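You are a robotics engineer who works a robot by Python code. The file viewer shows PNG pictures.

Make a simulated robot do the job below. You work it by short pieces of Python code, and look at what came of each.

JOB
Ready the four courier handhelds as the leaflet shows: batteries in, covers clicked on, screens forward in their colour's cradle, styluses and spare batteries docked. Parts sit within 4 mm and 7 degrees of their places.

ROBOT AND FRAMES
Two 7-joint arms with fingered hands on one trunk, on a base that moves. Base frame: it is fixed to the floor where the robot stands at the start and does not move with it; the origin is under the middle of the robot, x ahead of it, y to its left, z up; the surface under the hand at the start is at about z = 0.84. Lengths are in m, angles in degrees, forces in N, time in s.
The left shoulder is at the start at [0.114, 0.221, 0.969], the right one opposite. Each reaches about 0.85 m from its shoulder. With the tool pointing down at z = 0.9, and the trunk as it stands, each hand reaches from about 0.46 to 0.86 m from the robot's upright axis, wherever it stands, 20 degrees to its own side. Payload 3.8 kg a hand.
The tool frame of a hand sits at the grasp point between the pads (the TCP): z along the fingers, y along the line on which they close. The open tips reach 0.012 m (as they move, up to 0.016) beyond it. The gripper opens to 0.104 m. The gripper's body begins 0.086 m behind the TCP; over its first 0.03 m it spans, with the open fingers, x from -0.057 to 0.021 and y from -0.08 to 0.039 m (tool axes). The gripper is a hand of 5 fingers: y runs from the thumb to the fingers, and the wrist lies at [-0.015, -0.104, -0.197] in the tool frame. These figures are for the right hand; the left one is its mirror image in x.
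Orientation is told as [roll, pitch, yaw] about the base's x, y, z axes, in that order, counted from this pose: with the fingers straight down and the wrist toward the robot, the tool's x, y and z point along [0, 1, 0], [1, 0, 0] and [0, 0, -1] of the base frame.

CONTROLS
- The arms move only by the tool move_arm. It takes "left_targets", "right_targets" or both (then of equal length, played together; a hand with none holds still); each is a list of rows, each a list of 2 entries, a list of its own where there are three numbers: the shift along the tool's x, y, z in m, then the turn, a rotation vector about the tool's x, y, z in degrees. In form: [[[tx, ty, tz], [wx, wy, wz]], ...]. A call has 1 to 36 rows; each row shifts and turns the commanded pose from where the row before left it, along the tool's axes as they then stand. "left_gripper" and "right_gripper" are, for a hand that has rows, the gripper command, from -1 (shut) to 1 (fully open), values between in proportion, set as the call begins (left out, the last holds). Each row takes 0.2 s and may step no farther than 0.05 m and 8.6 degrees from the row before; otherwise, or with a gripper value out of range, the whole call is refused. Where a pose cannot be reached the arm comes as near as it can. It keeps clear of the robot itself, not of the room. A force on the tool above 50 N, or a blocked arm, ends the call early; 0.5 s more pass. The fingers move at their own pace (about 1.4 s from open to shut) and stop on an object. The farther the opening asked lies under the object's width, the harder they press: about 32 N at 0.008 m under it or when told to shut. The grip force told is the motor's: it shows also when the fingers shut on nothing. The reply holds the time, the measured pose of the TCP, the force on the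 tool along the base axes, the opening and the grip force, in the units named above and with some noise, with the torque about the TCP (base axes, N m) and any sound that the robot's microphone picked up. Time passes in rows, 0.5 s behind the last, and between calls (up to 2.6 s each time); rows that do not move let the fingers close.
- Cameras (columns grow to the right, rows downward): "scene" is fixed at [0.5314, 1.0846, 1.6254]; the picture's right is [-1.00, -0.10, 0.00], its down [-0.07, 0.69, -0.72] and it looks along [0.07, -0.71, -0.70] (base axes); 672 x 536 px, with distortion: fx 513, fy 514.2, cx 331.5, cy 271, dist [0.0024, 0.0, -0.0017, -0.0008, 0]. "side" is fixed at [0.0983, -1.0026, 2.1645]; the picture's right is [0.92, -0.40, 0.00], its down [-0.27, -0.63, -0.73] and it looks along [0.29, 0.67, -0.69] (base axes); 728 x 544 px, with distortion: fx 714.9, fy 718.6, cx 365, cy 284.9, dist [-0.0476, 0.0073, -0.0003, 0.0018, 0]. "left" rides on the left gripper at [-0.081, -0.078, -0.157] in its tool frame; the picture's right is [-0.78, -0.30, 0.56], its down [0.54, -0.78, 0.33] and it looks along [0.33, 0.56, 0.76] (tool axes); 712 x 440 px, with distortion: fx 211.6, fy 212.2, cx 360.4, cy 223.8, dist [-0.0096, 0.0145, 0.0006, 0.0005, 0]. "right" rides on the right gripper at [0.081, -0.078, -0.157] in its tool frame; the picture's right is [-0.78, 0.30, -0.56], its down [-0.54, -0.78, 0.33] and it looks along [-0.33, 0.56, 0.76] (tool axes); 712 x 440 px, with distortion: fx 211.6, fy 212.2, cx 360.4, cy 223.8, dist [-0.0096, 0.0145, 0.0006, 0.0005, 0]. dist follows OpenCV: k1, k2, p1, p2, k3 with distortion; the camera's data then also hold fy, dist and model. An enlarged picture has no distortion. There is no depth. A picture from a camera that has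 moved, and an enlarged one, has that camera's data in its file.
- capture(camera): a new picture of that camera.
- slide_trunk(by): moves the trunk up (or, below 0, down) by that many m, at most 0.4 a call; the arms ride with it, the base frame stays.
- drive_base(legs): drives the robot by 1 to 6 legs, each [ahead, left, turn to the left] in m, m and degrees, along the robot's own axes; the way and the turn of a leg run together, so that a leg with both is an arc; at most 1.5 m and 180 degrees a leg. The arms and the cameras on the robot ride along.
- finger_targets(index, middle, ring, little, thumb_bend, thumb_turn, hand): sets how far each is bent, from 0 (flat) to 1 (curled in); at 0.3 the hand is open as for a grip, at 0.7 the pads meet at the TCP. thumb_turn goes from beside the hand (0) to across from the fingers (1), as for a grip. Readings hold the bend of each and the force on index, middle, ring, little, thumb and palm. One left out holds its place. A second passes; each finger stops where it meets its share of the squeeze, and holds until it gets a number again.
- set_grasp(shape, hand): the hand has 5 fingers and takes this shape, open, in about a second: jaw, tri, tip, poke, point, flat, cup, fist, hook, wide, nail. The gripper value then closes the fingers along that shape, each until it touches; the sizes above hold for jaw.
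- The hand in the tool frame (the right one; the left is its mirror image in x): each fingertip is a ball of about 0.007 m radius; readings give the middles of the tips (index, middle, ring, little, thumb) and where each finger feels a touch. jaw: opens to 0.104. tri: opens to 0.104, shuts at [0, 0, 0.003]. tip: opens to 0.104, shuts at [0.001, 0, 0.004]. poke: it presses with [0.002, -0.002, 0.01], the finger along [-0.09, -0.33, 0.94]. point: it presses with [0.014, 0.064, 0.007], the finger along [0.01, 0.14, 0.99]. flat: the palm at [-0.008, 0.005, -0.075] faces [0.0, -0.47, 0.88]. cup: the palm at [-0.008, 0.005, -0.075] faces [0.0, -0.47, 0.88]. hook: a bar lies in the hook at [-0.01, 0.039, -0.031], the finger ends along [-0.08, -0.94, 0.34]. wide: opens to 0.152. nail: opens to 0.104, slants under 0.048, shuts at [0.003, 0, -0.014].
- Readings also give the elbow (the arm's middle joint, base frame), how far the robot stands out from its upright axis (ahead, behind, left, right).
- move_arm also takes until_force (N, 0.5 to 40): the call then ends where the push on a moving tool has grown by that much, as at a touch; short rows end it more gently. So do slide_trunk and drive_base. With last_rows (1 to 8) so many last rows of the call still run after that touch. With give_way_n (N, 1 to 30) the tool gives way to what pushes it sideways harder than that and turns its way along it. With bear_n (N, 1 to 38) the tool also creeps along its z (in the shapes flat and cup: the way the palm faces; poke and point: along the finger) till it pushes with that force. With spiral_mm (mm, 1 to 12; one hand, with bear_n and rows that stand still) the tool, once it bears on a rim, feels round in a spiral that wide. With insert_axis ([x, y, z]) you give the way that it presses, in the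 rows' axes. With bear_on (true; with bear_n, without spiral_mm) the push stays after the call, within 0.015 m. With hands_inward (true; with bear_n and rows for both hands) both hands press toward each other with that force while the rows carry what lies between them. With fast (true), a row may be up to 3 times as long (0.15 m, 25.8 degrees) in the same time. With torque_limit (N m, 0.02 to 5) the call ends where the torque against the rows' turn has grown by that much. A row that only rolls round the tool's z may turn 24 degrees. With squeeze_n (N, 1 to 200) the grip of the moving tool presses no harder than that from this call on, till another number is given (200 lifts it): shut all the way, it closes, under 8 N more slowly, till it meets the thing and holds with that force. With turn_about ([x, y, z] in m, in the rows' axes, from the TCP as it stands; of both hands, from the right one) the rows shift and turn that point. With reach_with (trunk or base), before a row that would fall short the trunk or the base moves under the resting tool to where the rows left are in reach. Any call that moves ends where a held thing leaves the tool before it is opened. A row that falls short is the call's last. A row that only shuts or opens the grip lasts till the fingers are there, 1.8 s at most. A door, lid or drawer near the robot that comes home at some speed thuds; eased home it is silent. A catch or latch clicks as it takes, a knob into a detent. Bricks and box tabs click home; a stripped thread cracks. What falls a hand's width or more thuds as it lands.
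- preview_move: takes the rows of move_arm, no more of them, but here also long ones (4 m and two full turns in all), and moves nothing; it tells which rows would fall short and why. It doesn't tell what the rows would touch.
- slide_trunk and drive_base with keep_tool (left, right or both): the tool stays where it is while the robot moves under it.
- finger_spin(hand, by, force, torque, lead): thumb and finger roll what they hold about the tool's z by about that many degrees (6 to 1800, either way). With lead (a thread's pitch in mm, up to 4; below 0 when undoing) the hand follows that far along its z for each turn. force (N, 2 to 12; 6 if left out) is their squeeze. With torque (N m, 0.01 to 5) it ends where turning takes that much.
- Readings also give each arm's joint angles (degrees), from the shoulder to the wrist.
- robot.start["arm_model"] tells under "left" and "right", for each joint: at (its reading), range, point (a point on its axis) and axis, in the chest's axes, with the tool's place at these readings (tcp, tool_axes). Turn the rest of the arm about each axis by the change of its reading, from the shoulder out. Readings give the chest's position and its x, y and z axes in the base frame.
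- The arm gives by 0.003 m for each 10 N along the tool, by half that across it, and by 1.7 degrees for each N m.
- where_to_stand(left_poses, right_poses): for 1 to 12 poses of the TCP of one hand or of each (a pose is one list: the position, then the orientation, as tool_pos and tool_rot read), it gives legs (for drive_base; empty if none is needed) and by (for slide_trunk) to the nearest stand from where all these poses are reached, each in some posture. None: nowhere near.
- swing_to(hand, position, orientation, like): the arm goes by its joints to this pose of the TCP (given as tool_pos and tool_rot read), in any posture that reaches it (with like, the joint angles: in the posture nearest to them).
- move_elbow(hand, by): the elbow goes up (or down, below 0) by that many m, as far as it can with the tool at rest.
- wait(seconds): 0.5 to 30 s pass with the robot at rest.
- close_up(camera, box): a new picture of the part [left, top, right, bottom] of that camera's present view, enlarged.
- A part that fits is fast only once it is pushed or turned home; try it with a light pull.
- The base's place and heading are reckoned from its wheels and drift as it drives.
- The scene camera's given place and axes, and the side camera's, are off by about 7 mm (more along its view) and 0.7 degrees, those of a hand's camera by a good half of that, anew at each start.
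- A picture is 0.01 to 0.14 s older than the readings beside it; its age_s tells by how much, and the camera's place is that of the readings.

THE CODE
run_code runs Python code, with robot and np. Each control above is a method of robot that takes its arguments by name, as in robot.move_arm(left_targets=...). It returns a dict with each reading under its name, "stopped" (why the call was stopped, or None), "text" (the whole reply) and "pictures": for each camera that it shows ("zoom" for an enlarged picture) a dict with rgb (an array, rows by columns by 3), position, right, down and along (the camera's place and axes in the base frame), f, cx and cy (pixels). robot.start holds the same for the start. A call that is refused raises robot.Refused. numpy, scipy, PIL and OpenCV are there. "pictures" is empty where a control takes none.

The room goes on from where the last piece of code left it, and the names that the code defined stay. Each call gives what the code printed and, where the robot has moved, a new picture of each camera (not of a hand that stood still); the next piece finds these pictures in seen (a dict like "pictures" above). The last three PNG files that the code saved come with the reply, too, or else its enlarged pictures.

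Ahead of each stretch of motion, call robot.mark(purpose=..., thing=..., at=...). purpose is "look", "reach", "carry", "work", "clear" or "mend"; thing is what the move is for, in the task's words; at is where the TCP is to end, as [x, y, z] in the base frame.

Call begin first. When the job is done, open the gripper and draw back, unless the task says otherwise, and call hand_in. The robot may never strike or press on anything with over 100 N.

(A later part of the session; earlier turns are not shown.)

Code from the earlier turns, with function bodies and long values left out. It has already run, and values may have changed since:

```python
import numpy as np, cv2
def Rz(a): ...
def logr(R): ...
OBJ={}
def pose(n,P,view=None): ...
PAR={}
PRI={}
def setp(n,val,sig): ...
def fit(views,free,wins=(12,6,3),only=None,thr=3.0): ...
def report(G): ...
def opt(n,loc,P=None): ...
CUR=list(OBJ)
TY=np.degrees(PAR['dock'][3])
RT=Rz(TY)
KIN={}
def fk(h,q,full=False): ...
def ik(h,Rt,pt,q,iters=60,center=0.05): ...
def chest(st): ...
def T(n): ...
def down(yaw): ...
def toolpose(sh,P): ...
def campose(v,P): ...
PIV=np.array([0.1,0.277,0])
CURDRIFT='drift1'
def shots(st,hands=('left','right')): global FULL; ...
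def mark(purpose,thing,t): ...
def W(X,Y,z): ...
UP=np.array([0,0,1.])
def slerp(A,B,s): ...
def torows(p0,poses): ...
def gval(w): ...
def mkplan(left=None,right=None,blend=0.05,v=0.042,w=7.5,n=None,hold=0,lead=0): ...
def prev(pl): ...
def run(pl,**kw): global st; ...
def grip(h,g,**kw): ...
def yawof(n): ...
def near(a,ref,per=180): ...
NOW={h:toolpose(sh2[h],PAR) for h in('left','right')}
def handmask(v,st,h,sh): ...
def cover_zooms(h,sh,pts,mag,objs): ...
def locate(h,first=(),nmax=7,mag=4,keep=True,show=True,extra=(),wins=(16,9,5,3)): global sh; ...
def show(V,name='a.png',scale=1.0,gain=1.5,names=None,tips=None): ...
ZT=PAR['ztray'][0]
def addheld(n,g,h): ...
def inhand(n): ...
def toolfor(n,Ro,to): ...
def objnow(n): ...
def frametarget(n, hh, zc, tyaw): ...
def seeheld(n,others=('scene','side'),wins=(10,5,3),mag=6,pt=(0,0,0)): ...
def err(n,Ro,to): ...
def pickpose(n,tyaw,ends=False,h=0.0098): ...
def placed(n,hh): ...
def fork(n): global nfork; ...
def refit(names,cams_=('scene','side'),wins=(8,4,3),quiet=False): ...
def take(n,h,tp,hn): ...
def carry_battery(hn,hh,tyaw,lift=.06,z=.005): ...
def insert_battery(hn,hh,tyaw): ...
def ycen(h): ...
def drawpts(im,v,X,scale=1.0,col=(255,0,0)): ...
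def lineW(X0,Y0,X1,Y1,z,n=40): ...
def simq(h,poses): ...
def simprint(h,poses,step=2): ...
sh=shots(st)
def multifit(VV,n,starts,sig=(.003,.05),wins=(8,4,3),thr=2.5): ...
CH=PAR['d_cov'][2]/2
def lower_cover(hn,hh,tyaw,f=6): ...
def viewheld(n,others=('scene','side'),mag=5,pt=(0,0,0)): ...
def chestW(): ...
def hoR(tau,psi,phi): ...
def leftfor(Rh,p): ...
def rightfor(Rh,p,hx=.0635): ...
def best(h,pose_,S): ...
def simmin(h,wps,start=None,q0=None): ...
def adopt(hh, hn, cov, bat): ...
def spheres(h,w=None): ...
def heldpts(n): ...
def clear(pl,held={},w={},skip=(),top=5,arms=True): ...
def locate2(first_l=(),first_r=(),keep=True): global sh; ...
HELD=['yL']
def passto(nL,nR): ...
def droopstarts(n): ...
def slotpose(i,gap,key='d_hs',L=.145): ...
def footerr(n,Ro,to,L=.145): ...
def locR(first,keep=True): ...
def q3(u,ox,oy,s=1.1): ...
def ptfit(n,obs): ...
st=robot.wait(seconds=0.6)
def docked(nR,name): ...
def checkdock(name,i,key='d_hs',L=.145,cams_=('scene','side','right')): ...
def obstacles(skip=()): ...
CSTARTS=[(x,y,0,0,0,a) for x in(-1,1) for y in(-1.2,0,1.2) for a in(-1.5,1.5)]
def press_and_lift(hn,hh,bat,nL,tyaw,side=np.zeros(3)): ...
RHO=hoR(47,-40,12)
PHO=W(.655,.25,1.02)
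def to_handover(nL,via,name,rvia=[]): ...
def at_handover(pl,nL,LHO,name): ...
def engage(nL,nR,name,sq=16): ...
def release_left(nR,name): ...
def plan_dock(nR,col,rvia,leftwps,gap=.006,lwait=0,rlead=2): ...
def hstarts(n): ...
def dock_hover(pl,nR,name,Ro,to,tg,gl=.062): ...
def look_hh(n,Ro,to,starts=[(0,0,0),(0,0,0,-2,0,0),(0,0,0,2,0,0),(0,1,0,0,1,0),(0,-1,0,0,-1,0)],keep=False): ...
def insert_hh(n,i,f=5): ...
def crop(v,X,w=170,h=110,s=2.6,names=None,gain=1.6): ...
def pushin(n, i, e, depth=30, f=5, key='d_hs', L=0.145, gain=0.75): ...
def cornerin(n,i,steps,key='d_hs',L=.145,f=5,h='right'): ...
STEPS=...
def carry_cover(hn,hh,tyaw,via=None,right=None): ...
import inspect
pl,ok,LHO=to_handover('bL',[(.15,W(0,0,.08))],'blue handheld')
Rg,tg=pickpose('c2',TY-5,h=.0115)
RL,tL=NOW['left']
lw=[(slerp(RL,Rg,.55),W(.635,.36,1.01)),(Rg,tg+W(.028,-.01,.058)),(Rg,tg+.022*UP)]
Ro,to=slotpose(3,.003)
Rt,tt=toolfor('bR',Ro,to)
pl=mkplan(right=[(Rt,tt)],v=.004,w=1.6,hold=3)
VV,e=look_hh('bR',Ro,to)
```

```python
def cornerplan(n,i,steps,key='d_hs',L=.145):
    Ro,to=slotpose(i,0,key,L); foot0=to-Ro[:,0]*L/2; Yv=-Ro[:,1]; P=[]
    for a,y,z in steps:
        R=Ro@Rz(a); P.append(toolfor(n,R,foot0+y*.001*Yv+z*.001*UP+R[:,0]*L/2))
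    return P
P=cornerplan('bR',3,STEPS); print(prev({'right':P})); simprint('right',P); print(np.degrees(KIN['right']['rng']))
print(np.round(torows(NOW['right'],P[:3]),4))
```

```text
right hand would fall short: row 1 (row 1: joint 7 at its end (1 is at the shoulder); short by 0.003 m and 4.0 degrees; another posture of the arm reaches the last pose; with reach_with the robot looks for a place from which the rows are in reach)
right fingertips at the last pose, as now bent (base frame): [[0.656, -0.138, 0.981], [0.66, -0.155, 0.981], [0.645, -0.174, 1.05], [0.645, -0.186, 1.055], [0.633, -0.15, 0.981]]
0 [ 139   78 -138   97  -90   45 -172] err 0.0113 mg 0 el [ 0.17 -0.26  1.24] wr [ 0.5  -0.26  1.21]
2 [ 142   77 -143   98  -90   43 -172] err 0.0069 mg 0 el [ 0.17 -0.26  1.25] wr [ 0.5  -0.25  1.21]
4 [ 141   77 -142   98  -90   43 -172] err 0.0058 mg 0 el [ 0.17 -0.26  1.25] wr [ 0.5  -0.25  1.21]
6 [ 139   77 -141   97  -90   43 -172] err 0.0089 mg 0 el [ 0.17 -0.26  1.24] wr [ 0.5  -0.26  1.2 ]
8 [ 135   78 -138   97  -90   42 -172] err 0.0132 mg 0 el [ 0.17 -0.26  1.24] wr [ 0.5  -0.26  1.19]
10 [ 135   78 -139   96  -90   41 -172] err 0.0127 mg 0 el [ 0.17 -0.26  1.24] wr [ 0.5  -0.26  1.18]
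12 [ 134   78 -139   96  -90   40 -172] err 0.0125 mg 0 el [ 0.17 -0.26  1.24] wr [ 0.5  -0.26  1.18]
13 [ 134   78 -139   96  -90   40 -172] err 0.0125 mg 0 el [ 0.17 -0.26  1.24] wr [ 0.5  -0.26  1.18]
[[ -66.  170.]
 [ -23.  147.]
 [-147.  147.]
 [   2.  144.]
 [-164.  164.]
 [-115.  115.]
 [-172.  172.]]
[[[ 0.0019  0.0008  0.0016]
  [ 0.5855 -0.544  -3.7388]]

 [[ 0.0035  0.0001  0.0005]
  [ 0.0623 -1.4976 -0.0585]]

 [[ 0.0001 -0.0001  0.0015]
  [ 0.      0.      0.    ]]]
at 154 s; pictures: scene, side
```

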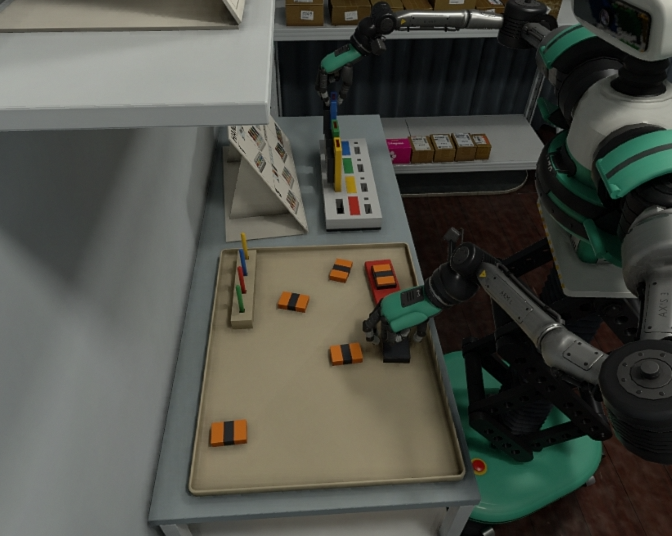

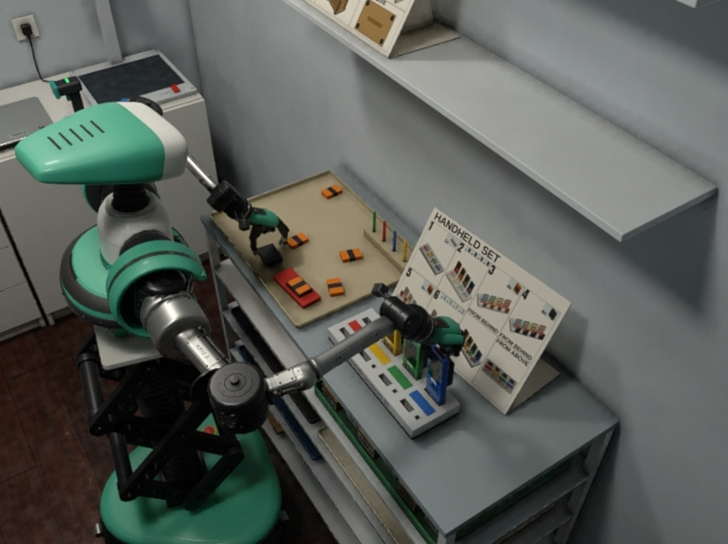

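```python
def selfmotion(h,R,t,nsteps=30,step=.06,q0=None,rng=None):
    Rc,tc=chest(st); e=PAR[CURDRIFT]; Q=Rz(np.degrees(e[2])); Rc=Q@Rc; tc=Q@(tc-PIV)+PIV+np.array([e[0],e[1],0])
    Rt,pt=Rc.T@R,Rc.T@(t-tc); out=[]
    for sg in(-1,1):
        q=np.radians(st[h+'_joint angles']) if q0 is None else np.radians(q0); last=None; L=[]
        for k in range(nsteps):
            for it in range(8):
                Rk,p,Pp,A=fk(h,q); e_=np.r_[pt-p,0.25*logr(Rt@Rk.T)]; J=np.r_[np.cross(A,p-Pp).T,0.25*A.T]; q=q+np.linalg.pinv(J)@e_
            nv=np.linalg.svd(J)[2][-1]
            if last is None: nv=nv*sg*np.sign(nv[0])
            elif nv@last<0: nv=-nv
            last=nv; L.append((np.degrees(q),(Rc@Pp[3]+tc)@RT)); q=q+step*nv
        out=L[::-1] if sg<0 else out+L[1:]
    return out
for q,el in selfmotion('right',*P[1],nsteps=16,step=.15): print(np.round(q,1),np.round(el,3))
print()
for q,el in selfmotion('right',*P[-1],nsteps=16,step=.15)[::2]: print(np.round(q,1),np.round(el,3))
```

```text
[  33.2   41.2    8.3   96.1 -133.1   89.5 -193.4] [ 0.237 -0.186  1.025]
[  32.4   46.     4.9   96.1 -128.7   86.2 -190.5] [ 0.224 -0.201  1.038]
[  32.    50.9    1.3   96.1 -124.6   82.7 -187.9] [ 0.213 -0.214  1.052]
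[  32.1   55.7   -2.6   96.1 -120.6   79.1 -185.5] [ 0.203 -0.226  1.068]
[  32.9   60.3   -7.    96.1 -116.8   75.4 -183.5] [ 0.194 -0.237  1.086]
[  34.4   64.6  -11.8   96.1 -113.3   71.8 -181.7] [ 0.187 -0.245  1.103]
[  36.9   68.4  -17.3   96.1 -110.2   68.5 -180.3] [ 0.182 -0.251  1.119]
[  40.3   71.6  -23.1   96.1 -107.5   65.7 -179.3] [ 0.178 -0.256  1.134]
[  44.4   74.1  -29.3   96.1 -105.3   63.3 -178.5] [ 0.175 -0.259  1.146]
[  49.1   76.   -35.7   96.1 -103.6   61.3 -177.9] [ 0.173 -0.261  1.156]
[  54.2   77.4  -42.1   96.1 -102.1   59.7 -177.5] [ 0.172 -0.262  1.165]
[  59.5   78.5  -48.5   96.1 -100.8   58.3 -177.2] [ 0.171 -0.263  1.172]
[  64.9   79.3  -54.9   96.1  -99.8   57.1 -176.9] [ 0.17  -0.264  1.178]
[  70.4   80.   -61.3   96.1  -98.8   56.1 -176.7] [ 0.17  -0.264  1.184]
[  76.1   80.4  -67.6   96.1  -97.9   55.1 -176.6] [ 0.169 -0.264  1.189]
[  81.7   80.7  -74.    96.1  -97.1   54.3 -176.4] [ 0.169 -0.265  1.193]
[  87.4   80.9  -80.3   96.1  -96.4   53.4 -176.3] [ 0.169 -0.265  1.197]
[  93.1   81.1  -86.7   96.1  -95.6   52.6 -176.2] [ 0.169 -0.265  1.202]
[  98.8   81.1  -93.    96.1  -94.9   51.9 -176.1] [ 0.169 -0.265  1.206]
[ 104.5   81.   -99.4   96.1  -94.1   51.  -176. ] [ 0.169 -0.265  1.21 ]
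[ 110.1   80.8 -105.7   96.1  -93.3   50.2 -175.9] [ 0.169 -0.265  1.214]
[ 115.8   80.4 -112.    96.1  -92.4   49.3 -175.9] [ 0.169 -0.264  1.219]
[ 121.4   80.  -118.4   96.1  -91.5   48.4 -175.8] [ 0.169 -0.264  1.224]
[ 126.9   79.4 -124.8   96.1  -90.5   47.4 -175.8] [ 0.169 -0.264  1.229]
[ 132.4   78.6 -131.2   96.1  -89.3   46.2 -175.8] [ 0.17  -0.263  1.235]
[ 137.6   77.5 -137.6   96.1  -87.9   44.8 -175.9] [ 0.17  -0.262  1.242]
[ 142.7   76.1 -143.9   96.1  -86.1   43.2 -176. ] [ 0.171 -0.261  1.251]
[ 147.4   74.3 -150.2   96.1  -83.9   41.2 -176.2] [ 0.173 -0.259  1.261]
[ 151.5   71.9 -156.2   96.1  -81.1   38.8 -176.7] [ 0.175 -0.256  1.273]
[ 154.8   69.  -161.9   96.1  -77.6   36.1 -177.6] [ 0.178 -0.252  1.286]
[ 157.2   65.6 -166.9   96.1  -73.3   33.  -179. ] [ 0.182 -0.246  1.301]

[  29.4   42.5    8.1   93.3 -129.3   84.4 -193.9] [ 0.222 -0.189  1.021]
[  28.3   52.1    0.8   93.3 -120.9   77.2 -188.9] [ 0.201 -0.216  1.05 ]
[  29.4   61.4   -7.9   93.3 -113.2   69.8 -184.9] [ 0.185 -0.238  1.084]
[  33.7   69.1  -18.6   93.3 -106.7   63.1 -182.2] [ 0.175 -0.251  1.117]
[  41.5   74.4  -30.9   93.3 -102.    58.  -180.8] [ 0.171 -0.258  1.143]
[  51.3   77.5  -43.7   93.3  -98.7   54.6 -180. ] [ 0.17  -0.262  1.161]
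[  62.    79.3  -56.5   93.3  -96.2   52.1 -179.6] [ 0.169 -0.263  1.173]
[  73.1   80.3  -69.3   93.3  -94.3   50.1 -179.4] [ 0.169 -0.264  1.184]
[  84.4   80.8  -82.1   93.3  -92.6   48.4 -179.2] [ 0.169 -0.265  1.193]
[  95.7   80.9  -94.8   93.3  -90.9   46.8 -179.2] [ 0.17  -0.265  1.201]
[ 107.    80.5 -107.5   93.3  -89.2   45.1 -179.2] [ 0.17  -0.265  1.21 ]
[ 118.2   79.7 -120.2   93.3  -87.1   43.2 -179.2] [ 0.172 -0.264  1.219]
[ 129.    78.1 -133.    93.3  -84.5   40.9 -179.5] [ 0.173 -0.263  1.231]
[ 139.    75.4 -145.7   93.3  -80.6   37.8 -180.1] [ 0.176 -0.261  1.247]
[ 147.1   71.  -157.8   93.3  -74.6   33.4 -181.8] [ 0.182 -0.256  1.269]
[ 152.1   65.1 -167.7   93.4  -65.4   28.1 -185.6] [ 0.192 -0.247  1.295]
at 154 s; pictures: none, as the robot has not moved
```

```python
Rc,tc=chest(st); e=PAR[CURDRIFT]; Q=Rz(np.degrees(e[2])); RcW=Q@Rc; tcW=Q@(tc-PIV)+PIV+np.array([e[0],e[1],0])
bx,by,bh=st['robot x, y, heading']; bW=Q@(np.array([bx,by,0])-PIV)+PIV+np.array([e[0],e[1],0]); print(bW@RT,bh+np.degrees(e[2])-TY, CURDRIFT, e)
def track(h,poses,q0,dB=np.zeros(3),dh=0,Rc0=None,tc0=None):
    Rq=Rz(dh); Rc_=Rq@(RcW if Rc0 is None else Rc0); tc_=Rq@((tcW if tc0 is None else tc0)-bW)+bW+dB; q=np.radians(q0); out=[]
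    for R,t in poses:
        q,er,mg,Pp=ik(h,Rc_.T@R,Rc_.T@(t-tc_),q,iters=40,center=0.02); out.append((np.degrees(q),er,mg))
    return out
Rg,tg=pickpose('c2',TY-5,h=.0115)
Rr,tr=pose('br',PAR); Rpl=down(near(yawof('red')+90,TY)); tpl=np.r_[tr[:2],ZT+.0165+.015]
RG=rightfor(RHO,PHO); RPRE=(RG[0],RG[1]+RHO[:,0]*.036)
P0=cornerplan('bR',0,STEPS); P=cornerplan('bR',3,STEPS)
for dX,dY,dh in[(0,0,0),(0,-.04,0),(0,-.06,0),(-.02,-.06,0),(-.03,-.06,0),(-.03,-.08,0),(-.04,-.06,0),(-.02,-.07,4)]:
    dB=W(dX,dY,0); s=''
    for nm,h,ps,q0 in[('blue','right',[P[1],P[-1]],st['right_joint angles']),('c2','left',[(Rg,tg+.022*UP),(Rg,tg),(Rg,tg+.04*UP)],st['left_joint angles']),('red','left',[(Rpl,tpl+.04*UP),(Rpl,tpl)],st['left_joint angles']),
        ('HO','right',[RPRE,RG],[84,57,-85,118,-95,9,-170]),('HO+','right',[(RPRE[0],RPRE[1]+dB),(RG[0],RG[1]+dB)],[84,57,-85,118,-95,9,-170]),('LHO','left',[LHO],[90,50,-83,87,122,-59,16]),('r0','right',[P0[1],P0[-1]],[83,78,-70,105,-100,61,-150])]:
        o=track(h,ps,q0,dB,dh); s+=f" {nm}:"+','.join(f"{a[2]:.0f}"+('!' if a[1]>.001 else '') for a in o)
    print(dX,dY,dh,s)
```

```text
[0.1413 0.2537 0.    ] -9.364240200391574 drift1 [-0.001  -0.004  -0.0036]
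0 0 0  blue:0!,0! c2:1,3,0! red:16,19 HO:0,30 HO+:0,30 LHO:48 r0:23,23
0 -0.04 0  blue:4,2 c2:0!,2,0! red:11,14 HO:26,30 HO+:0,30 LHO:45 r0:23,23
0 -0.06 0  blue:8,6 c2:0,2,0! red:8,11 HO:26,27 HO+:0,30 LHO:44 r0:23,23
-0.02 -0.06 0  blue:7,6 c2:3,6,2 red:11,14 HO:31,30 HO+:0,30 LHO:44 r0:27,27
-0.03 -0.06 0  blue:7,5 c2:5,7,4 red:13,16 HO:33,31 HO+:0,30 LHO:45 r0:30,30
-0.03 -0.08 0  blue:11,10 c2:6,8,4 red:11,14 HO:34,28 HO+:0,30 LHO:43 r0:30,30
-0.04 -0.06 0  blue:6,5 c2:7,9,6 red:14,17 HO:34,32 HO+:0,30 LHO:44 r0:32,32
-0.02 -0.07 4  blue:10,8 c2:6,8,5 red:13,16 HO:28,26 HO+:23,26 LHO:44 r0:24,24
at 154 s; pictures: none, as the robot has not moved
```

```python
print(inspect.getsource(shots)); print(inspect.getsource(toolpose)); print(PRI['drift1'])
mark('carry','blue handheld',NOW['right'][1])
st=robot.drive_base(legs=[[-0.018,-0.074,0]],keep_tool='both')
print(st['text'])
```

```text
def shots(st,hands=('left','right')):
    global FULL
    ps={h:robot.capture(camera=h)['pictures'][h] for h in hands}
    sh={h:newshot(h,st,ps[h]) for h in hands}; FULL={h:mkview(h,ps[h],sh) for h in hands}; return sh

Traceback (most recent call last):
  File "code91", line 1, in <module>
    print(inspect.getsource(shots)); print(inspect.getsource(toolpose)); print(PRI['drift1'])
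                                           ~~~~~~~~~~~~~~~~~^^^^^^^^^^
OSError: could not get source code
at 154 s; pictures: none, as the robot has not moved
```

```python
mark('carry','blue handheld',NOW['right'][1])
st=robot.drive_base(legs=[[-0.018,-0.074,0]],keep_tool='both')
print(st['text'])
def newdrift(name,first_l=(),first_r=(),wins=(30,20,12,6,3),hands=('left','right')):
    global CURDRIFT,sh
    if name not in PAR: setp(name,PAR[CURDRIFT].copy(),[.01,.01,.0175])
    CURDRIFT=name; sh=shots(st); VA=[]; ref=[n for n in CUR if OBJ[n]['mode']!='held']
    for h,first in(('left',first_l),('right',first_r)):
        if h not in hands: continue
        cam=campose(FULL[h],PAR)[1]
        cand=[pose(n,PAR)[1] for n in ref if OBJ[n]['tp'] not in('sty','dock')]+[opt('dock',(0,y,0)) for y in(.13,.04,-.04,-.13)]
        pts=list(first)+sorted([c for c in cand if np.linalg.norm(c-cam)<0.65],key=lambda c:np.linalg.norm(c-cam))
        V=cover_zooms(h,sh,pts,3,CUR+HELD)[:6]
        for v in V: v.mask=handmask(v,st,'left',sh)|handmask(v,st,'right',sh)
        VA+=V
    g,sd=fit(VA,[name],wins=wins[:3],only=ref); g,sd=fit(VA,[name]+[sh[h] for h in hands],wins=wins[2:],only=ref); report(g); print(name,PAR[name],sd[name],[np.round(PAR[sh[h]]*1000,2) for h in hands])
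    for h in('left','right'): NOW[h]=toolpose(sh[h],PAR)
    return VA,g
old={h:NOW[h] for h in NOW}
VA,g=newdrift('drift2',[tg],[to-.07*UP])
for h in NOW: print(h,np.round((NOW[h][1]-old[h][1])*1000,1))
show([VA[0],VA[-1]],scale=.9,gain=1.5)
```

```text
clock: 156.2
left_tool_pos: [0.4612, 0.4839, 0.8806]
left_tool_rot: [0.2, 0.3, 4.4]
left_contact_force: [-0.9, 0.1, -0.2]
left_wrist_torque: [0.02, -0.01, 0.01]
left_width: 0.0646
left_grasp_force: 0.0
left_shape: tri
left_bend: [0.46, 0.46, 0.95, 0.96, 0.44, 1.0]
left_finger forces: [0.0, 0.1, 0.0, 0.0, 0.0, 0.0]
left_fingertips: [[-0.0079, 0.0391, 0.0037], [0.0079, 0.0378, 0.0039], [0.0255, -0.0071, -0.0544], [0.036, -0.0077, -0.0628], [0.0001, -0.0382, 0.0033]]
left_joint angles: [84.8, 90.2, -107.1, 138.6, 32.1, -55.9, 72.5]
left_elbow: [0.1418, 0.7135, 1.1898]
right_tool_pos: [0.6463, -0.1491, 1.0196]
right_tool_rot: [-0.8, -2.7, 8.5]
right_contact_force: [0.2, 0.1, -2.7]
right_wrist_torque: [0.01, 0.01, 0.01]
right_width: 0.0084
right_grasp_force: 12.2
right_shape: tri
right_bend: [0.66, 0.66, 1.0, 1.0, 0.67, 1.0]
right_finger forces: [6.5, 5.9, 0.0, 0.0, 12.6, 0.0]
right_fingertips: [[0.0091, 0.0125, 0.0043], [-0.0093, 0.0117, 0.0039], [-0.0252, -0.0036, -0.0654], [-0.0375, -0.006, -0.0704], [-0.0011, -0.0131, 0.0035]]
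right_touch: [[0.0087, 0.0074, 0.004], [-0.01, 0.0077, 0.0041], -, -, [-0.0018, -0.0084, 0.0037]]
right_joint angles: [89.3, 74.5, -81.9, 100.2, -105.3, 55.4, -158.8]
right_elbow: [0.2266, -0.2938, 1.198]
trunk travel left (down, up): [-0.277, 0.18]
robot x, y, heading: [0.0834, 0.1996, 0.4]
stands out: [0.613, 0.379, 0.581, 0.559]
chest position: [0.0803, 0.2014, 1.206]
chest axes: [[0.9962, 0.0033, -0.0866], [-0.0034, 1.0, -0.0005], [0.0866, 0.0008, 0.9962]]
('left', 's111l') 1443 med|r| 0.41 inl 0.87
('right', 's112r') 971 med|r| 0.23 inl 0.99
drift2 [-0.0015 -0.0038 -0.0047] [0.0003 0.0004 0.0006] [array([ 0.02, -0.14,  0.02,  0.06, -0.82,  0.49]), array([-0.02,  0.14, -0.55, -0.14, -1.37, -0.47])]
left [-0.6  1.   0.4]
right [ 0.2  0.9 -0. ]
at 156 s; pictures: scene, side, a.png
```

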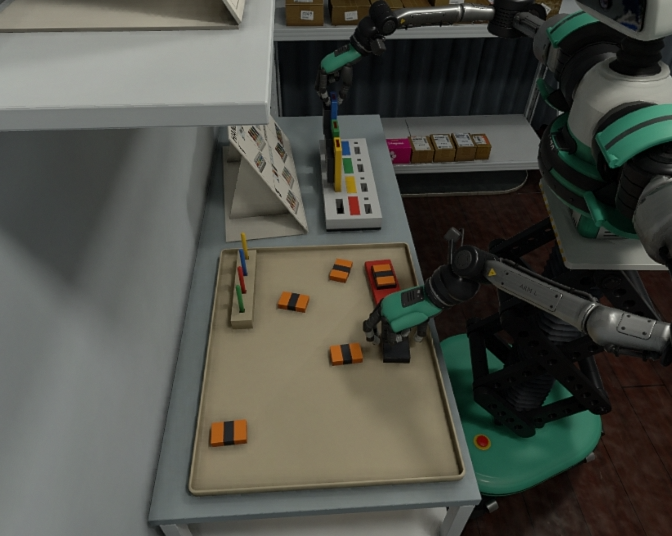

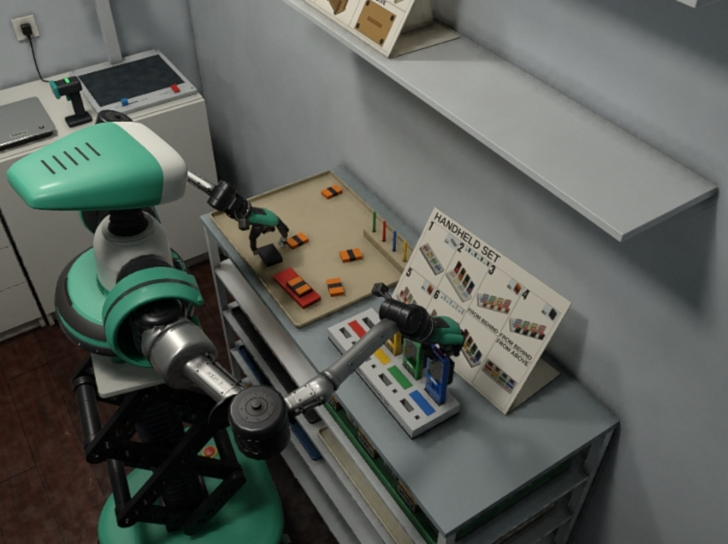

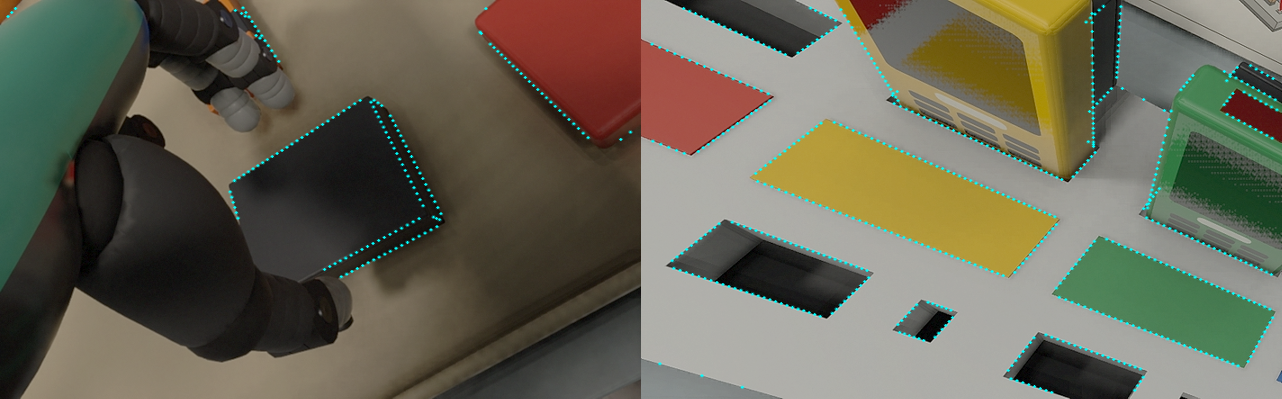

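```python
Ro,to=slotpose(3,.003)
VV,e=look_hh('bR',Ro,to); show(VV[:2],scale=.9,gain=1.5,names=['bR','dock'])
P=cornerplan('bR',3,STEPS); print(prev({'right':P}).split('\n')[0]); print(np.round(torows(NOW['right'],P[:3]),4))
```

```text
[[0.0091, 0.0125, 0.0043], [-0.0093, 0.0117, 0.0039]] [-0.0011, -0.0131, 0.0035] [6.5, 5.9, 0.0, 0.0, 12.6, 0.0]
locate right: n=1391 med=0.31 inl=0.97 vis-read=[-0.01  0.19 -0.57] [-0.   -0.09 -0.03] sd=[0.06 0.04 0.08] vis-cmd=[ 0.    0.06 -0.02] [-0.01  0.   -0.  ]
  score 157.3 [-0.24 -1.68 62.42] [ 0.99 -1.13  0.01]
  score 156.9 [-0.23 -1.7  62.35] [ 0.99 -1.12 -0.  ]
  score 156.7 [-0.23 -1.7  62.36] [ 1.   -1.12 -0.01]
  score 156.5 [-0.23 -1.7  62.35] [ 0.99 -1.12 -0.01]
('right', 's114r') 84 med|r| 0.38 inl 0.94
('scene', None) 64 med|r| 0.36 inl 0.83
('side', None) 69 med|r| 0.57 inl 0.70
  sd [0.08 0.06 0.18] [0.17 0.06 0.13]
foot-target (up, -Y, +X) mm [ 0.33 -0.47  1.75] deg [0.1  0.99 0.32]
every row is in reach
[[[ 0.0018  0.0005  0.0017]
  [ 0.9529 -1.6455  0.0135]]

 [[ 0.0035 -0.0001  0.0004]
  [-0.0353 -1.4989 -0.0444]]

 [[ 0.0001 -0.      0.0015]
  [ 0.      0.      0.    ]]]
at 156 s; pictures: scene, side, a.png
```

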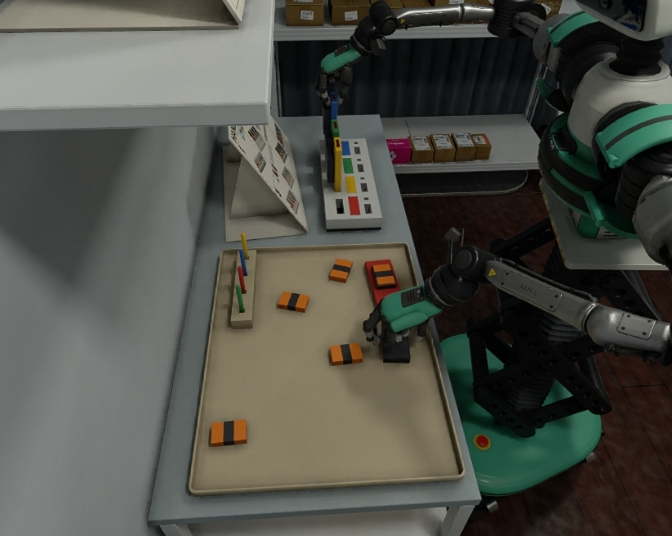

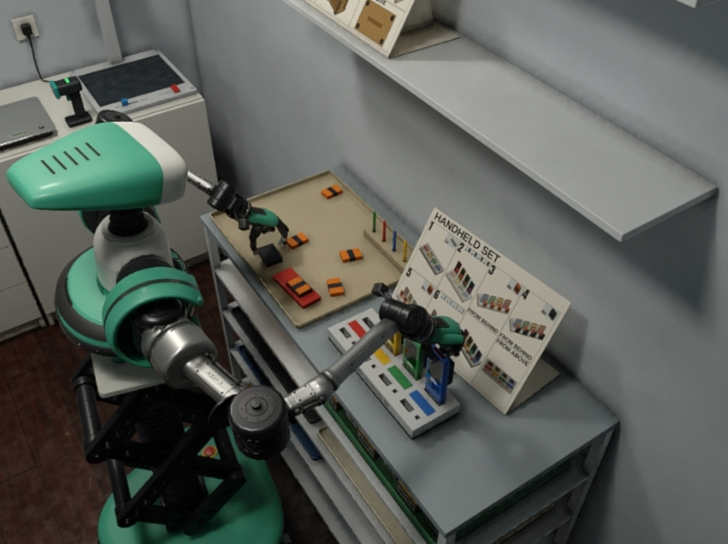

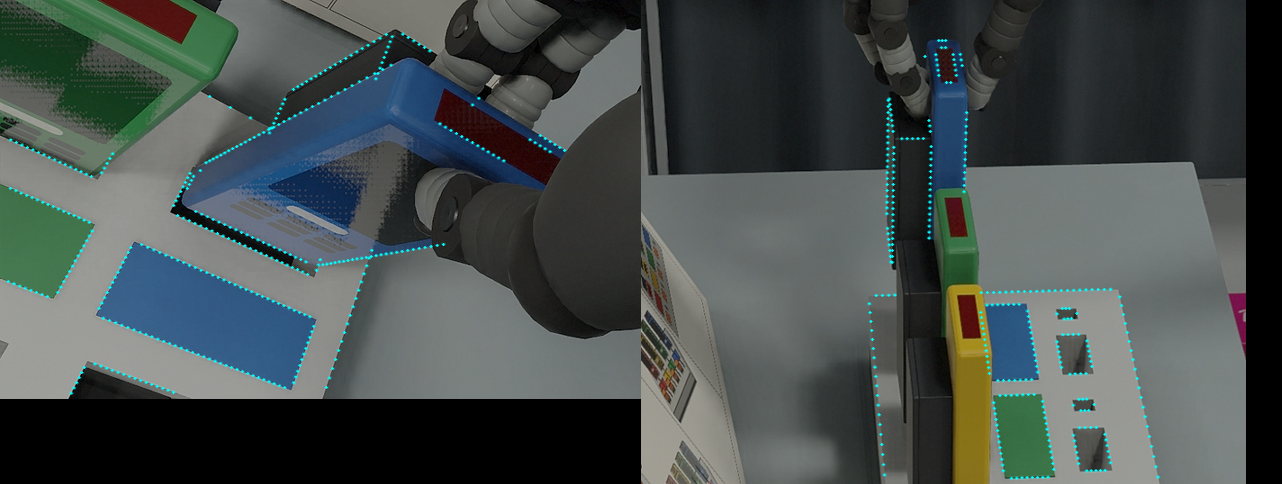

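```python
mark('carry','blue handheld',P[-1][1]); cornerin('bR',3,STEPS)
Ro,to=slotpose(3,-.028); VV,e=look_hh('bR',Ro,to); show(VV[:2],scale=.9,gain=1.5,names=['bR','dock'])
```

```text
[right 14 rows t=159.3] stop=None dev(mm)=[-0.4 -1.3  1.7] [ 0.1 -0.2 -0. ] F=[-0.8, 0.3, 2.5] w=0.0085 ff=[6.8, 6.3, 0.0, 0.1, 13.1, 0.0] q=[86, 74, -83, 99, -108, 52, -158] el=[ 0.18 -0.32  1.19]
   > right joints allow a turn about the tool's z of: [170.0, 0.0]
[[0.0091, 0.0125, 0.0043], [-0.0093, 0.0117, 0.0039]] [-0.0011, -0.0131, 0.0035] [6.8, 6.3, 0.0, 0.1, 13.1, 0.0]
locate right: n=1271 med=0.38 inl=0.97 vis-read=[0.34 0.72 0.36] [ 0.04 -0.03 -0.  ] sd=[0.05 0.04 0.07] vis-cmd=[0.4  1.   0.61] [-0.09 -0.01  0.01]
  score 134.7 [-0.38 -1.8  61.99] [ 0.88 -1.23 -0.08]
  score 134.4 [-0.4  -1.78 62.  ] [ 0.87 -1.22 -0.08]
  score 134.4 [-0.38 -1.8  62.  ] [ 0.86 -1.24 -0.07]
  score 134.1 [-0.39 -1.79 62.  ] [ 0.86 -1.23 -0.08]
('right', 's116r') 65 med|r| 0.25 inl 0.94
('scene', None) 52 med|r| 0.28 inl 0.94
('side', None) 53 med|r| 0.63 inl 0.92
  sd [0.08 0.08 0.21] [0.18 0.11 0.15]
foot-target (up, -Y, +X) mm [0.26 0.47 0.09] deg [-0.12  0.07 -0.08]
at 159 s; pictures: scene, right, side, a.png
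```

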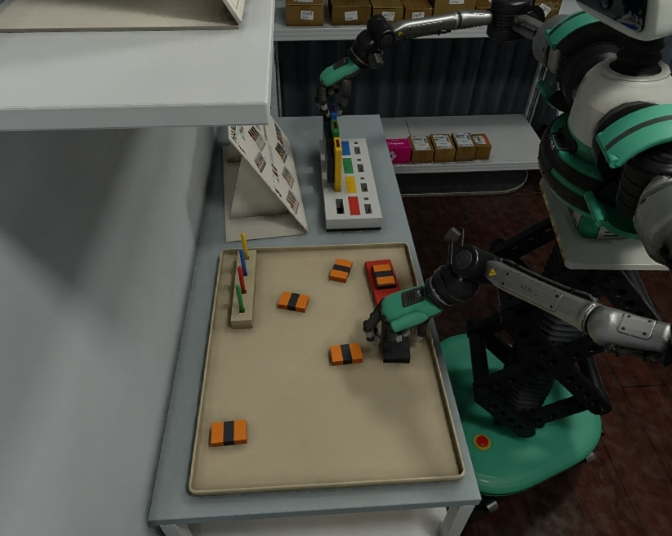

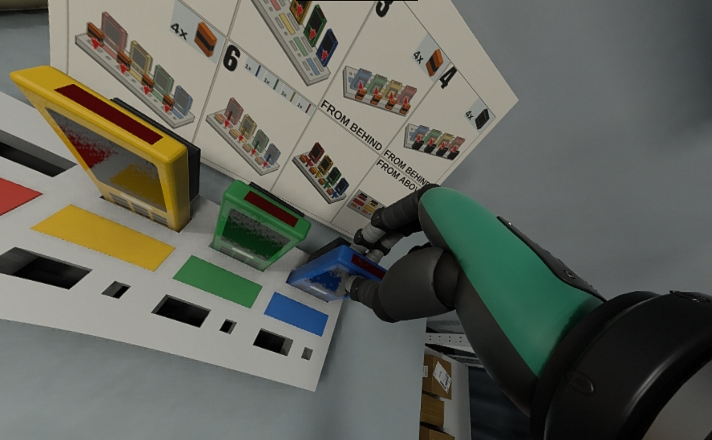

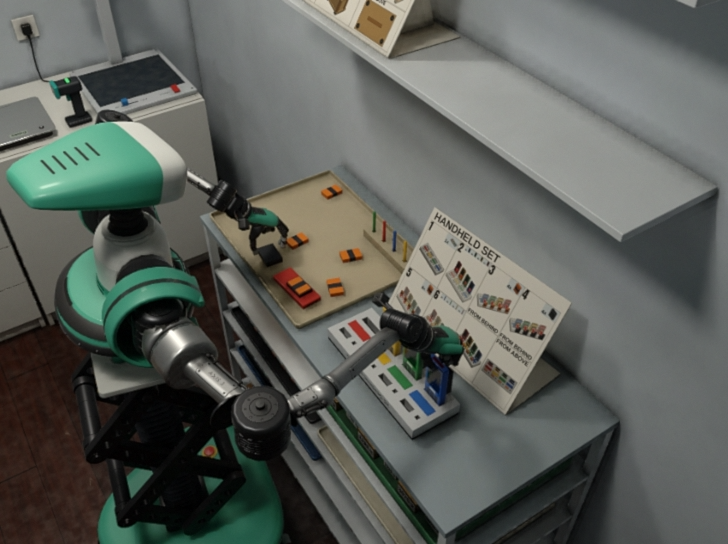

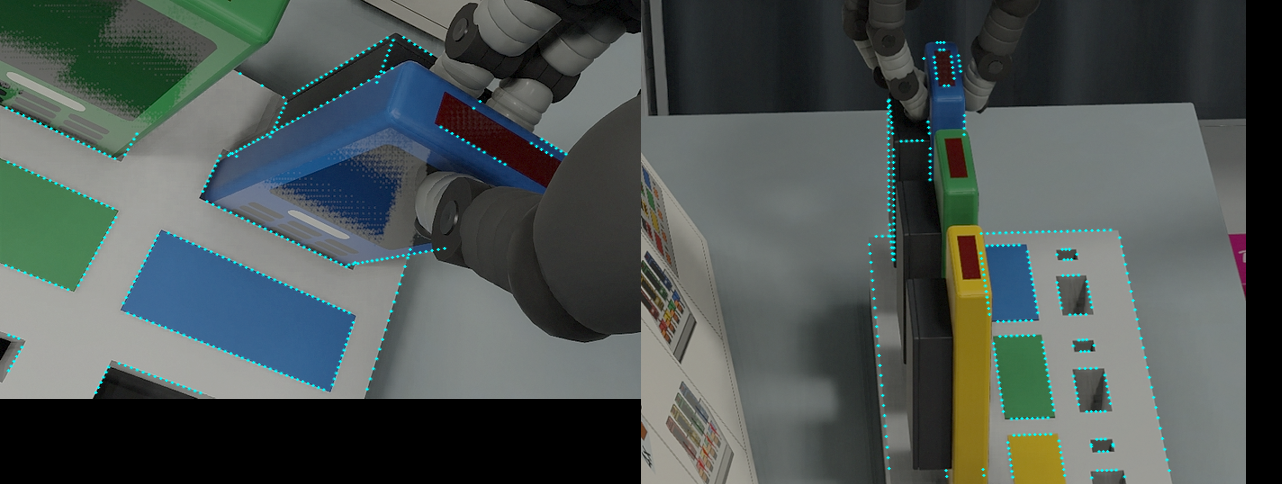

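```python
docked('bR','Bd')
V=locate('left',first=[tg]); VV=refit(['c2'],('left','scene','side')); VV=refit(['red','br'],('left','scene','side'))
Rg,tg=pickpose('c2',TY-5,h=.0115)
RR,tR=NOW['right']; mark('clear','blue handheld',tR+.055*UP); grip('right',gval(.040))
pl=mkplan(left=[(Rg,tg)],v=.014); n=len(pl['left']); pl2=mkplan(right=[(RR,tR+.055*UP)],v=.03); n=max(n,len(pl2['right']))
pl={'left':mkplan(left=[(Rg,tg)],v=.014,n=n)['left'],'right':mkplan(right=[(RR,tR+.055*UP)],v=.03,n=n)['right']}
print(prev(pl).split('\n')[0]); mark('reach','cover',tg); run(pl)
grip('left',-1,squeeze_n=15); print(st['left_fingertips'])
take('c2','left','cov','c2h'); PAR['c2h'][1]=ycen('left'); print(PAR['c2h'])
VO=locate2(first_l=[tg],keep=False); VV=checkdock('Bd'); show(VV,scale=.7,gain=1.5,names=['Bd'])
```

```text
locate left: n=1363 med=0.43 inl=0.81 vis-read=[ 0.03  0.77 -1.25] [ 0.01 -0.06  0.05] sd=[0.04 0.06 0.1 ] vis-cmd=[-0.36 -0.25  0.12] [ 0.   -0.04 -0.03]
refit c2 change (mm, mrad) [-0.01 -0.11  0.73] sd [0.07 0.12 3.49]
refit red change (mm, mrad) [-0.06  0.13  0.92] sd [0.02 0.02 0.79]
refit br change (mm, mrad) [ 0.08  0.12  0.47  4.84 -6.74  1.9 ] sd [0.06 0.05 0.08 4.07 2.22 2.3 ]
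[right 1 rows t=161.9] stop=None dev(mm)=[0.6 0.7 1.3] [ 0.1  0.1 -0. ] F=[0.3, -0.4, 0.4] w=0.0389 ff=[0.1, 0.1, 0.0, 0.0, 0.0, 0.1] q=[86, 74, -83, 99, -108, 53, -158] el=[ 0.18 -0.32  1.19]
   > right joints allow a turn about the tool's z of: [170.0, 0.0]
every row is in reach
[left 5 rows t=163.4] stop=None dev(mm)=[ 0.3 -1.5  0.1] [ 0.2  0.3 -0.1] F=[-0.5, -0.1, -0.8] w=0.0646 ff=[0.0, 0.0, 0.0, 0.1, 0.1, 0.0] q=[82, 88, -109, 136, 27, -55, 77] el=[0.27 0.68 1.18]
[right 5 rows t=163.4] stop=None dev(mm)=[-1.3 -0.9 -1.6] [ 0.1  0.1 -0. ] F=[0.7, 0.2, 0.8] w=0.0389 ff=[0.0, 0.1, 0.0, 0.1, 0.0, 0.0] q=[90, 73, -79, 99, -104, 60, -160] el=[ 0.18 -0.32  1.2 ]
   > left joints allow a turn about the tool's z of: [230.0, -100.0]
   > right joints allow a turn about the tool's z of: [160.0, 0.0]
[left 1 rows t=164.7] stop=None dev(mm)=[ 0.5 -1.2  0.1] [ 0.2  0.3 -0.1] F=[0.8, 0.3, 0.0] w=0.0441 ff=[0.7, 0.8, 0.0, 0.1, 1.6, 0.0] q=[82, 88, -109, 136, 27, -55, 77] el=[0.27 0.68 1.18]
   > left joints allow a turn about the tool's z of: [230.0, -100.0]
[[-0.0093, 0.0241, 0.0037], [0.0076, 0.0251, 0.0037], [0.0255, -0.0071, -0.0544], [0.036, -0.0077, -0.0628], [-0.0002, -0.0367, 0.0034]]
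[-0.     -0.0061  0.0061  0.      0.      0.    ]
locate left: n=1241 med=0.31 inl=0.83 vis-read=[-0.53  1.39 -0.12] [ 0.01 -0.02 -0.03] sd=[0.04 0.05 0.11] vis-cmd=[-0.09  0.03 -0.04] [ 0.19  0.26 -0.12]
locate right: n=1232 med=0.31 inl=0.97 vis-read=[ 1.19  0.74 -0.32] [ 0.01 -0.03 -0.02] sd=[0.06 0.05 0.1 ] vis-cmd=[ 0.08 -0.05 -2.54] [ 0.03  0.05 -0.01]
Traceback (most recent call last):
  File "code96", line 10, in <module>
    VO=locate2(first_l=[tg],keep=False); VV=checkdock('Bd'); show(VV,scale=.7,gain=1.5,names=['Bd'])
                                            ~~~~~~~~~^^^^^^
TypeError: checkdock() missing 1 required positional argument: 'i'
at 165 s; pictures: scene, right, left, side, 997_zoom.png, 998_zoom.png, 999_zoom.png
```

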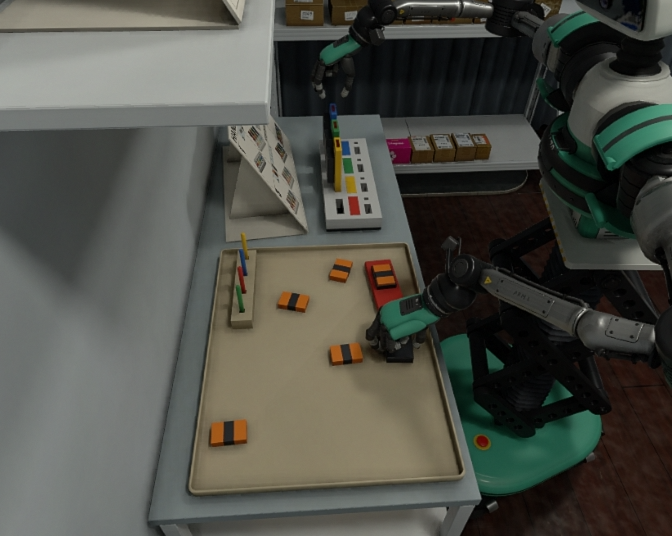

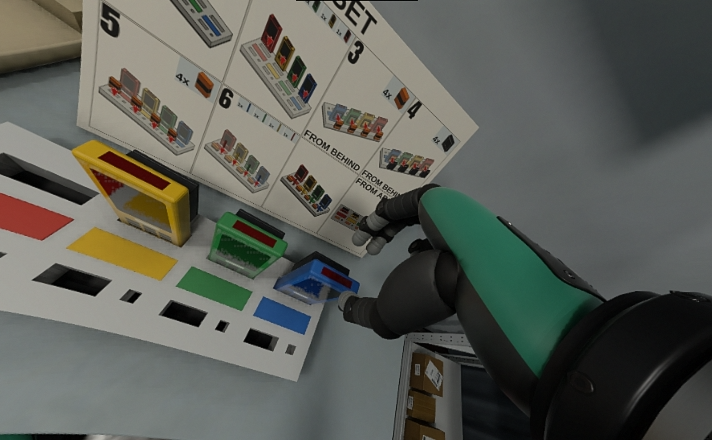

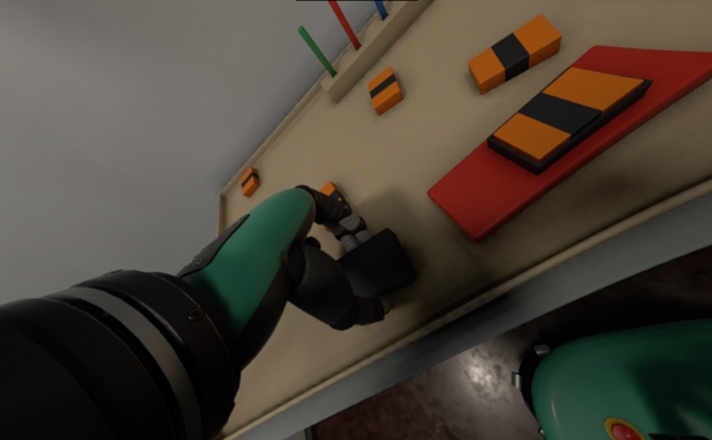

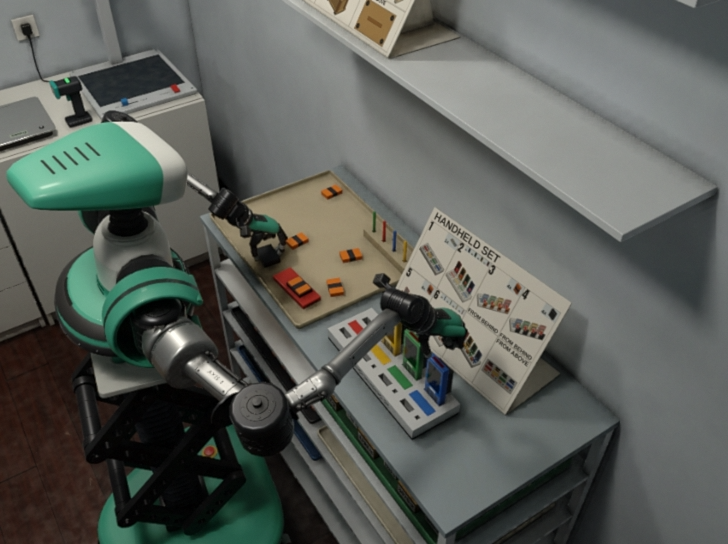

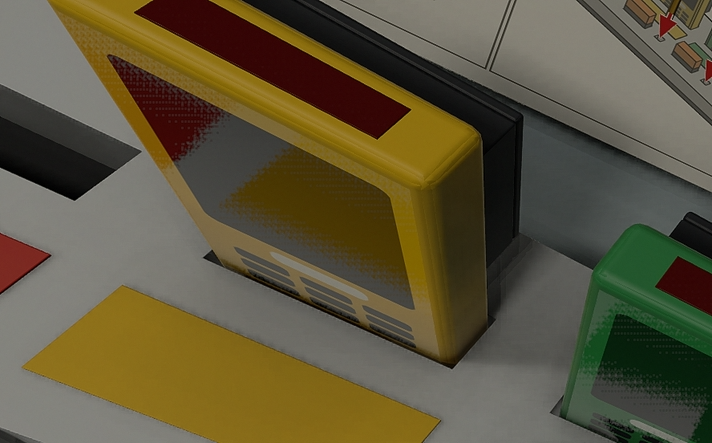

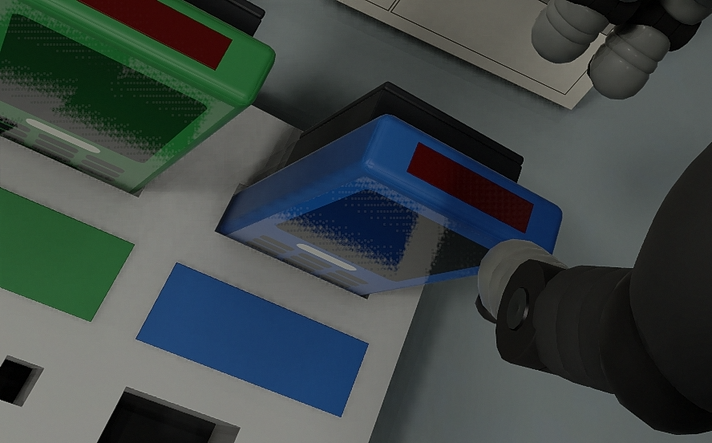

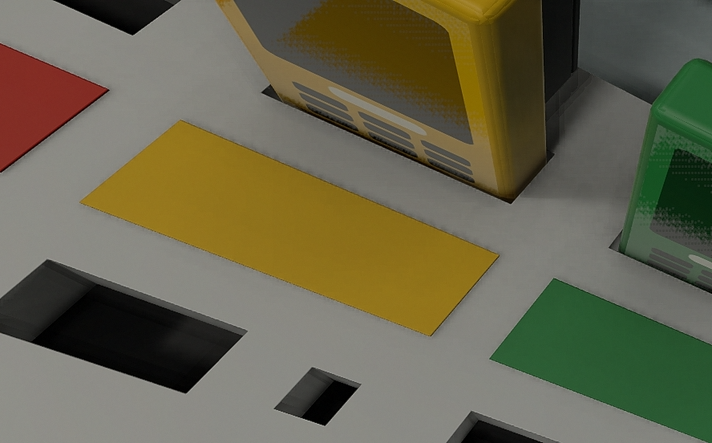

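```python
VV=checkdock('Bd',3)
r=robot.capture(camera='left'); print(r['text'][:1500]); print(st['text'])
VV=viewheld('c2h'); g=multifit(VV,'c2h',CSTARTS); show(VV,scale=.9,gain=2.0,names=['c2h'],tips='left')
```

```text
score 181.5 [ 643.65 -156.46  925.34] [-0.16 -0.08  0.03]
  score 181.1 [ 643.66 -156.46  925.33] [-0.14 -0.07  0.03]
  score 180.4 [ 643.64 -156.46  925.35] [-0.17 -0.08  0.03]
('scene', None) 62 med|r| 0.33 inl 0.97
('side', None) 81 med|r| 0.43 inl 0.94
('right', 's120r') 82 med|r| 0.41 inl 0.96
  sd [0.09 0.11 0.17] [0.19 0.1  0.15]
Bd off its place (up,-Y,+X) mm [0.39 0.37 0.05] deg [-0.28 -0.01 -0.05]
taken
clock: 164.7
left_tool_pos: [0.462, 0.4808, 0.8594]
left_tool_rot: [0.2, 0.3, 4.8]
left_contact_force: [0.8, 0.3, 0.0]
left_mean force: [0.2, 0.01, 0.2]
left_wrist_torque: [0.02, -0.02, 0.0]
left_width: 0.0441
left_grasp_force: 14.0
left_shape: tri
left_bend: [0.56, 0.56, 0.95, 0.96, 0.51, 1.0]
left_finger forces: [0.7, 0.8, 0.0, 0.1, 1.6, 0.0]
left_fingertips: [[-0.0093, 0.0241, 0.0037], [0.0076, 0.0251, 0.0037], [0.0255, -0.0071, -0.0544], [0.036, -0.0077, -0.0628], [-0.0002, -0.0367, 0.0034]]
left_touch: [[-0.0097, 0.0188, 0.0041], [0.0077, 0.0181, 0.0043], -, -, [0.0007, -0.0301, 0.0027]]
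left_joint angles: [82.2, 87.7, -108.6, 136.5, 27.3, -54.8, 76.6]
left_elbow: [0.1512, 0.7126, 1.1834]
right_tool_pos: [0.6454, -0.1493, 1.0403]
right_tool_rot: [-1.2, -1.8, 8.4]
right_contact_force: [-0.5, -0.4, -0.3]
right_mean force: [0.02, 0.32, 0.0]
right_wrist_torque: [0.0, 0.01, 0.02]
right_width: 0.0389
right_grasp_force: 0.0
right_shape: tri
right_bend: [0.55, 0.55, 0.95, 0.96, 0.54, 1.0]
right_finger forces: [0.1, 0.1, 0.0, 0.0, 0.0, 0.0]
right_fingertips: [[0.0088, 0.0273, 0.005], [-0.0092, 0.0269, 0.0039], [-0.0251, -0.0073, -0.055], [-0.0363, -0.0078, -0.062], [0.0005, -0.0274, 0.003]]
right_joint angles: [90.2, 73.3, -79.3, 99.3, -104.1, 59.8, -159.8]
right_elbow: [0.2335, -0.2907, 1.1982]
left joints allow a turn about the tool's z of: [230.0, -100.0]
trunk travel left (down, up): [-0.277, 0.18]
robot x, y, heading: [0.0834, 0.1996, 0.4]
stands out: [0.625, 0.379, 0.579, 0.558]
chest position: [0.0789, 0.1996, 1.2052]
chest axes: [[0.9963, 0.0033, -0.0863], [-0.0033, 1.0, 0.0], [0.0863, 0.0003, 0.9963]]
  score 107.5 [-0.15 -5.95  5.69] [0.19 0.34 0.17]
  score 106.9 [-0.15 -5.95  5.69] [0.2  0.37 0.16]
  score 105.5 [-0.15 -5.95  5.67] [0.27 0.42 0.14]
  score 105.2 [-0.15 -5.95  5.67] [0.28 0.42 0.14]
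('left', 's119l') 90 med|r| 0.52 inl 0.88
('scene', None) 38 med|r| 0.28 inl 0.97
('side', None) 33 med|r| 0.40 inl 0.97
  sd [0.07 0.07 0.15] [0.52 0.32 0.15]
at 165 s; pictures: a.png
```

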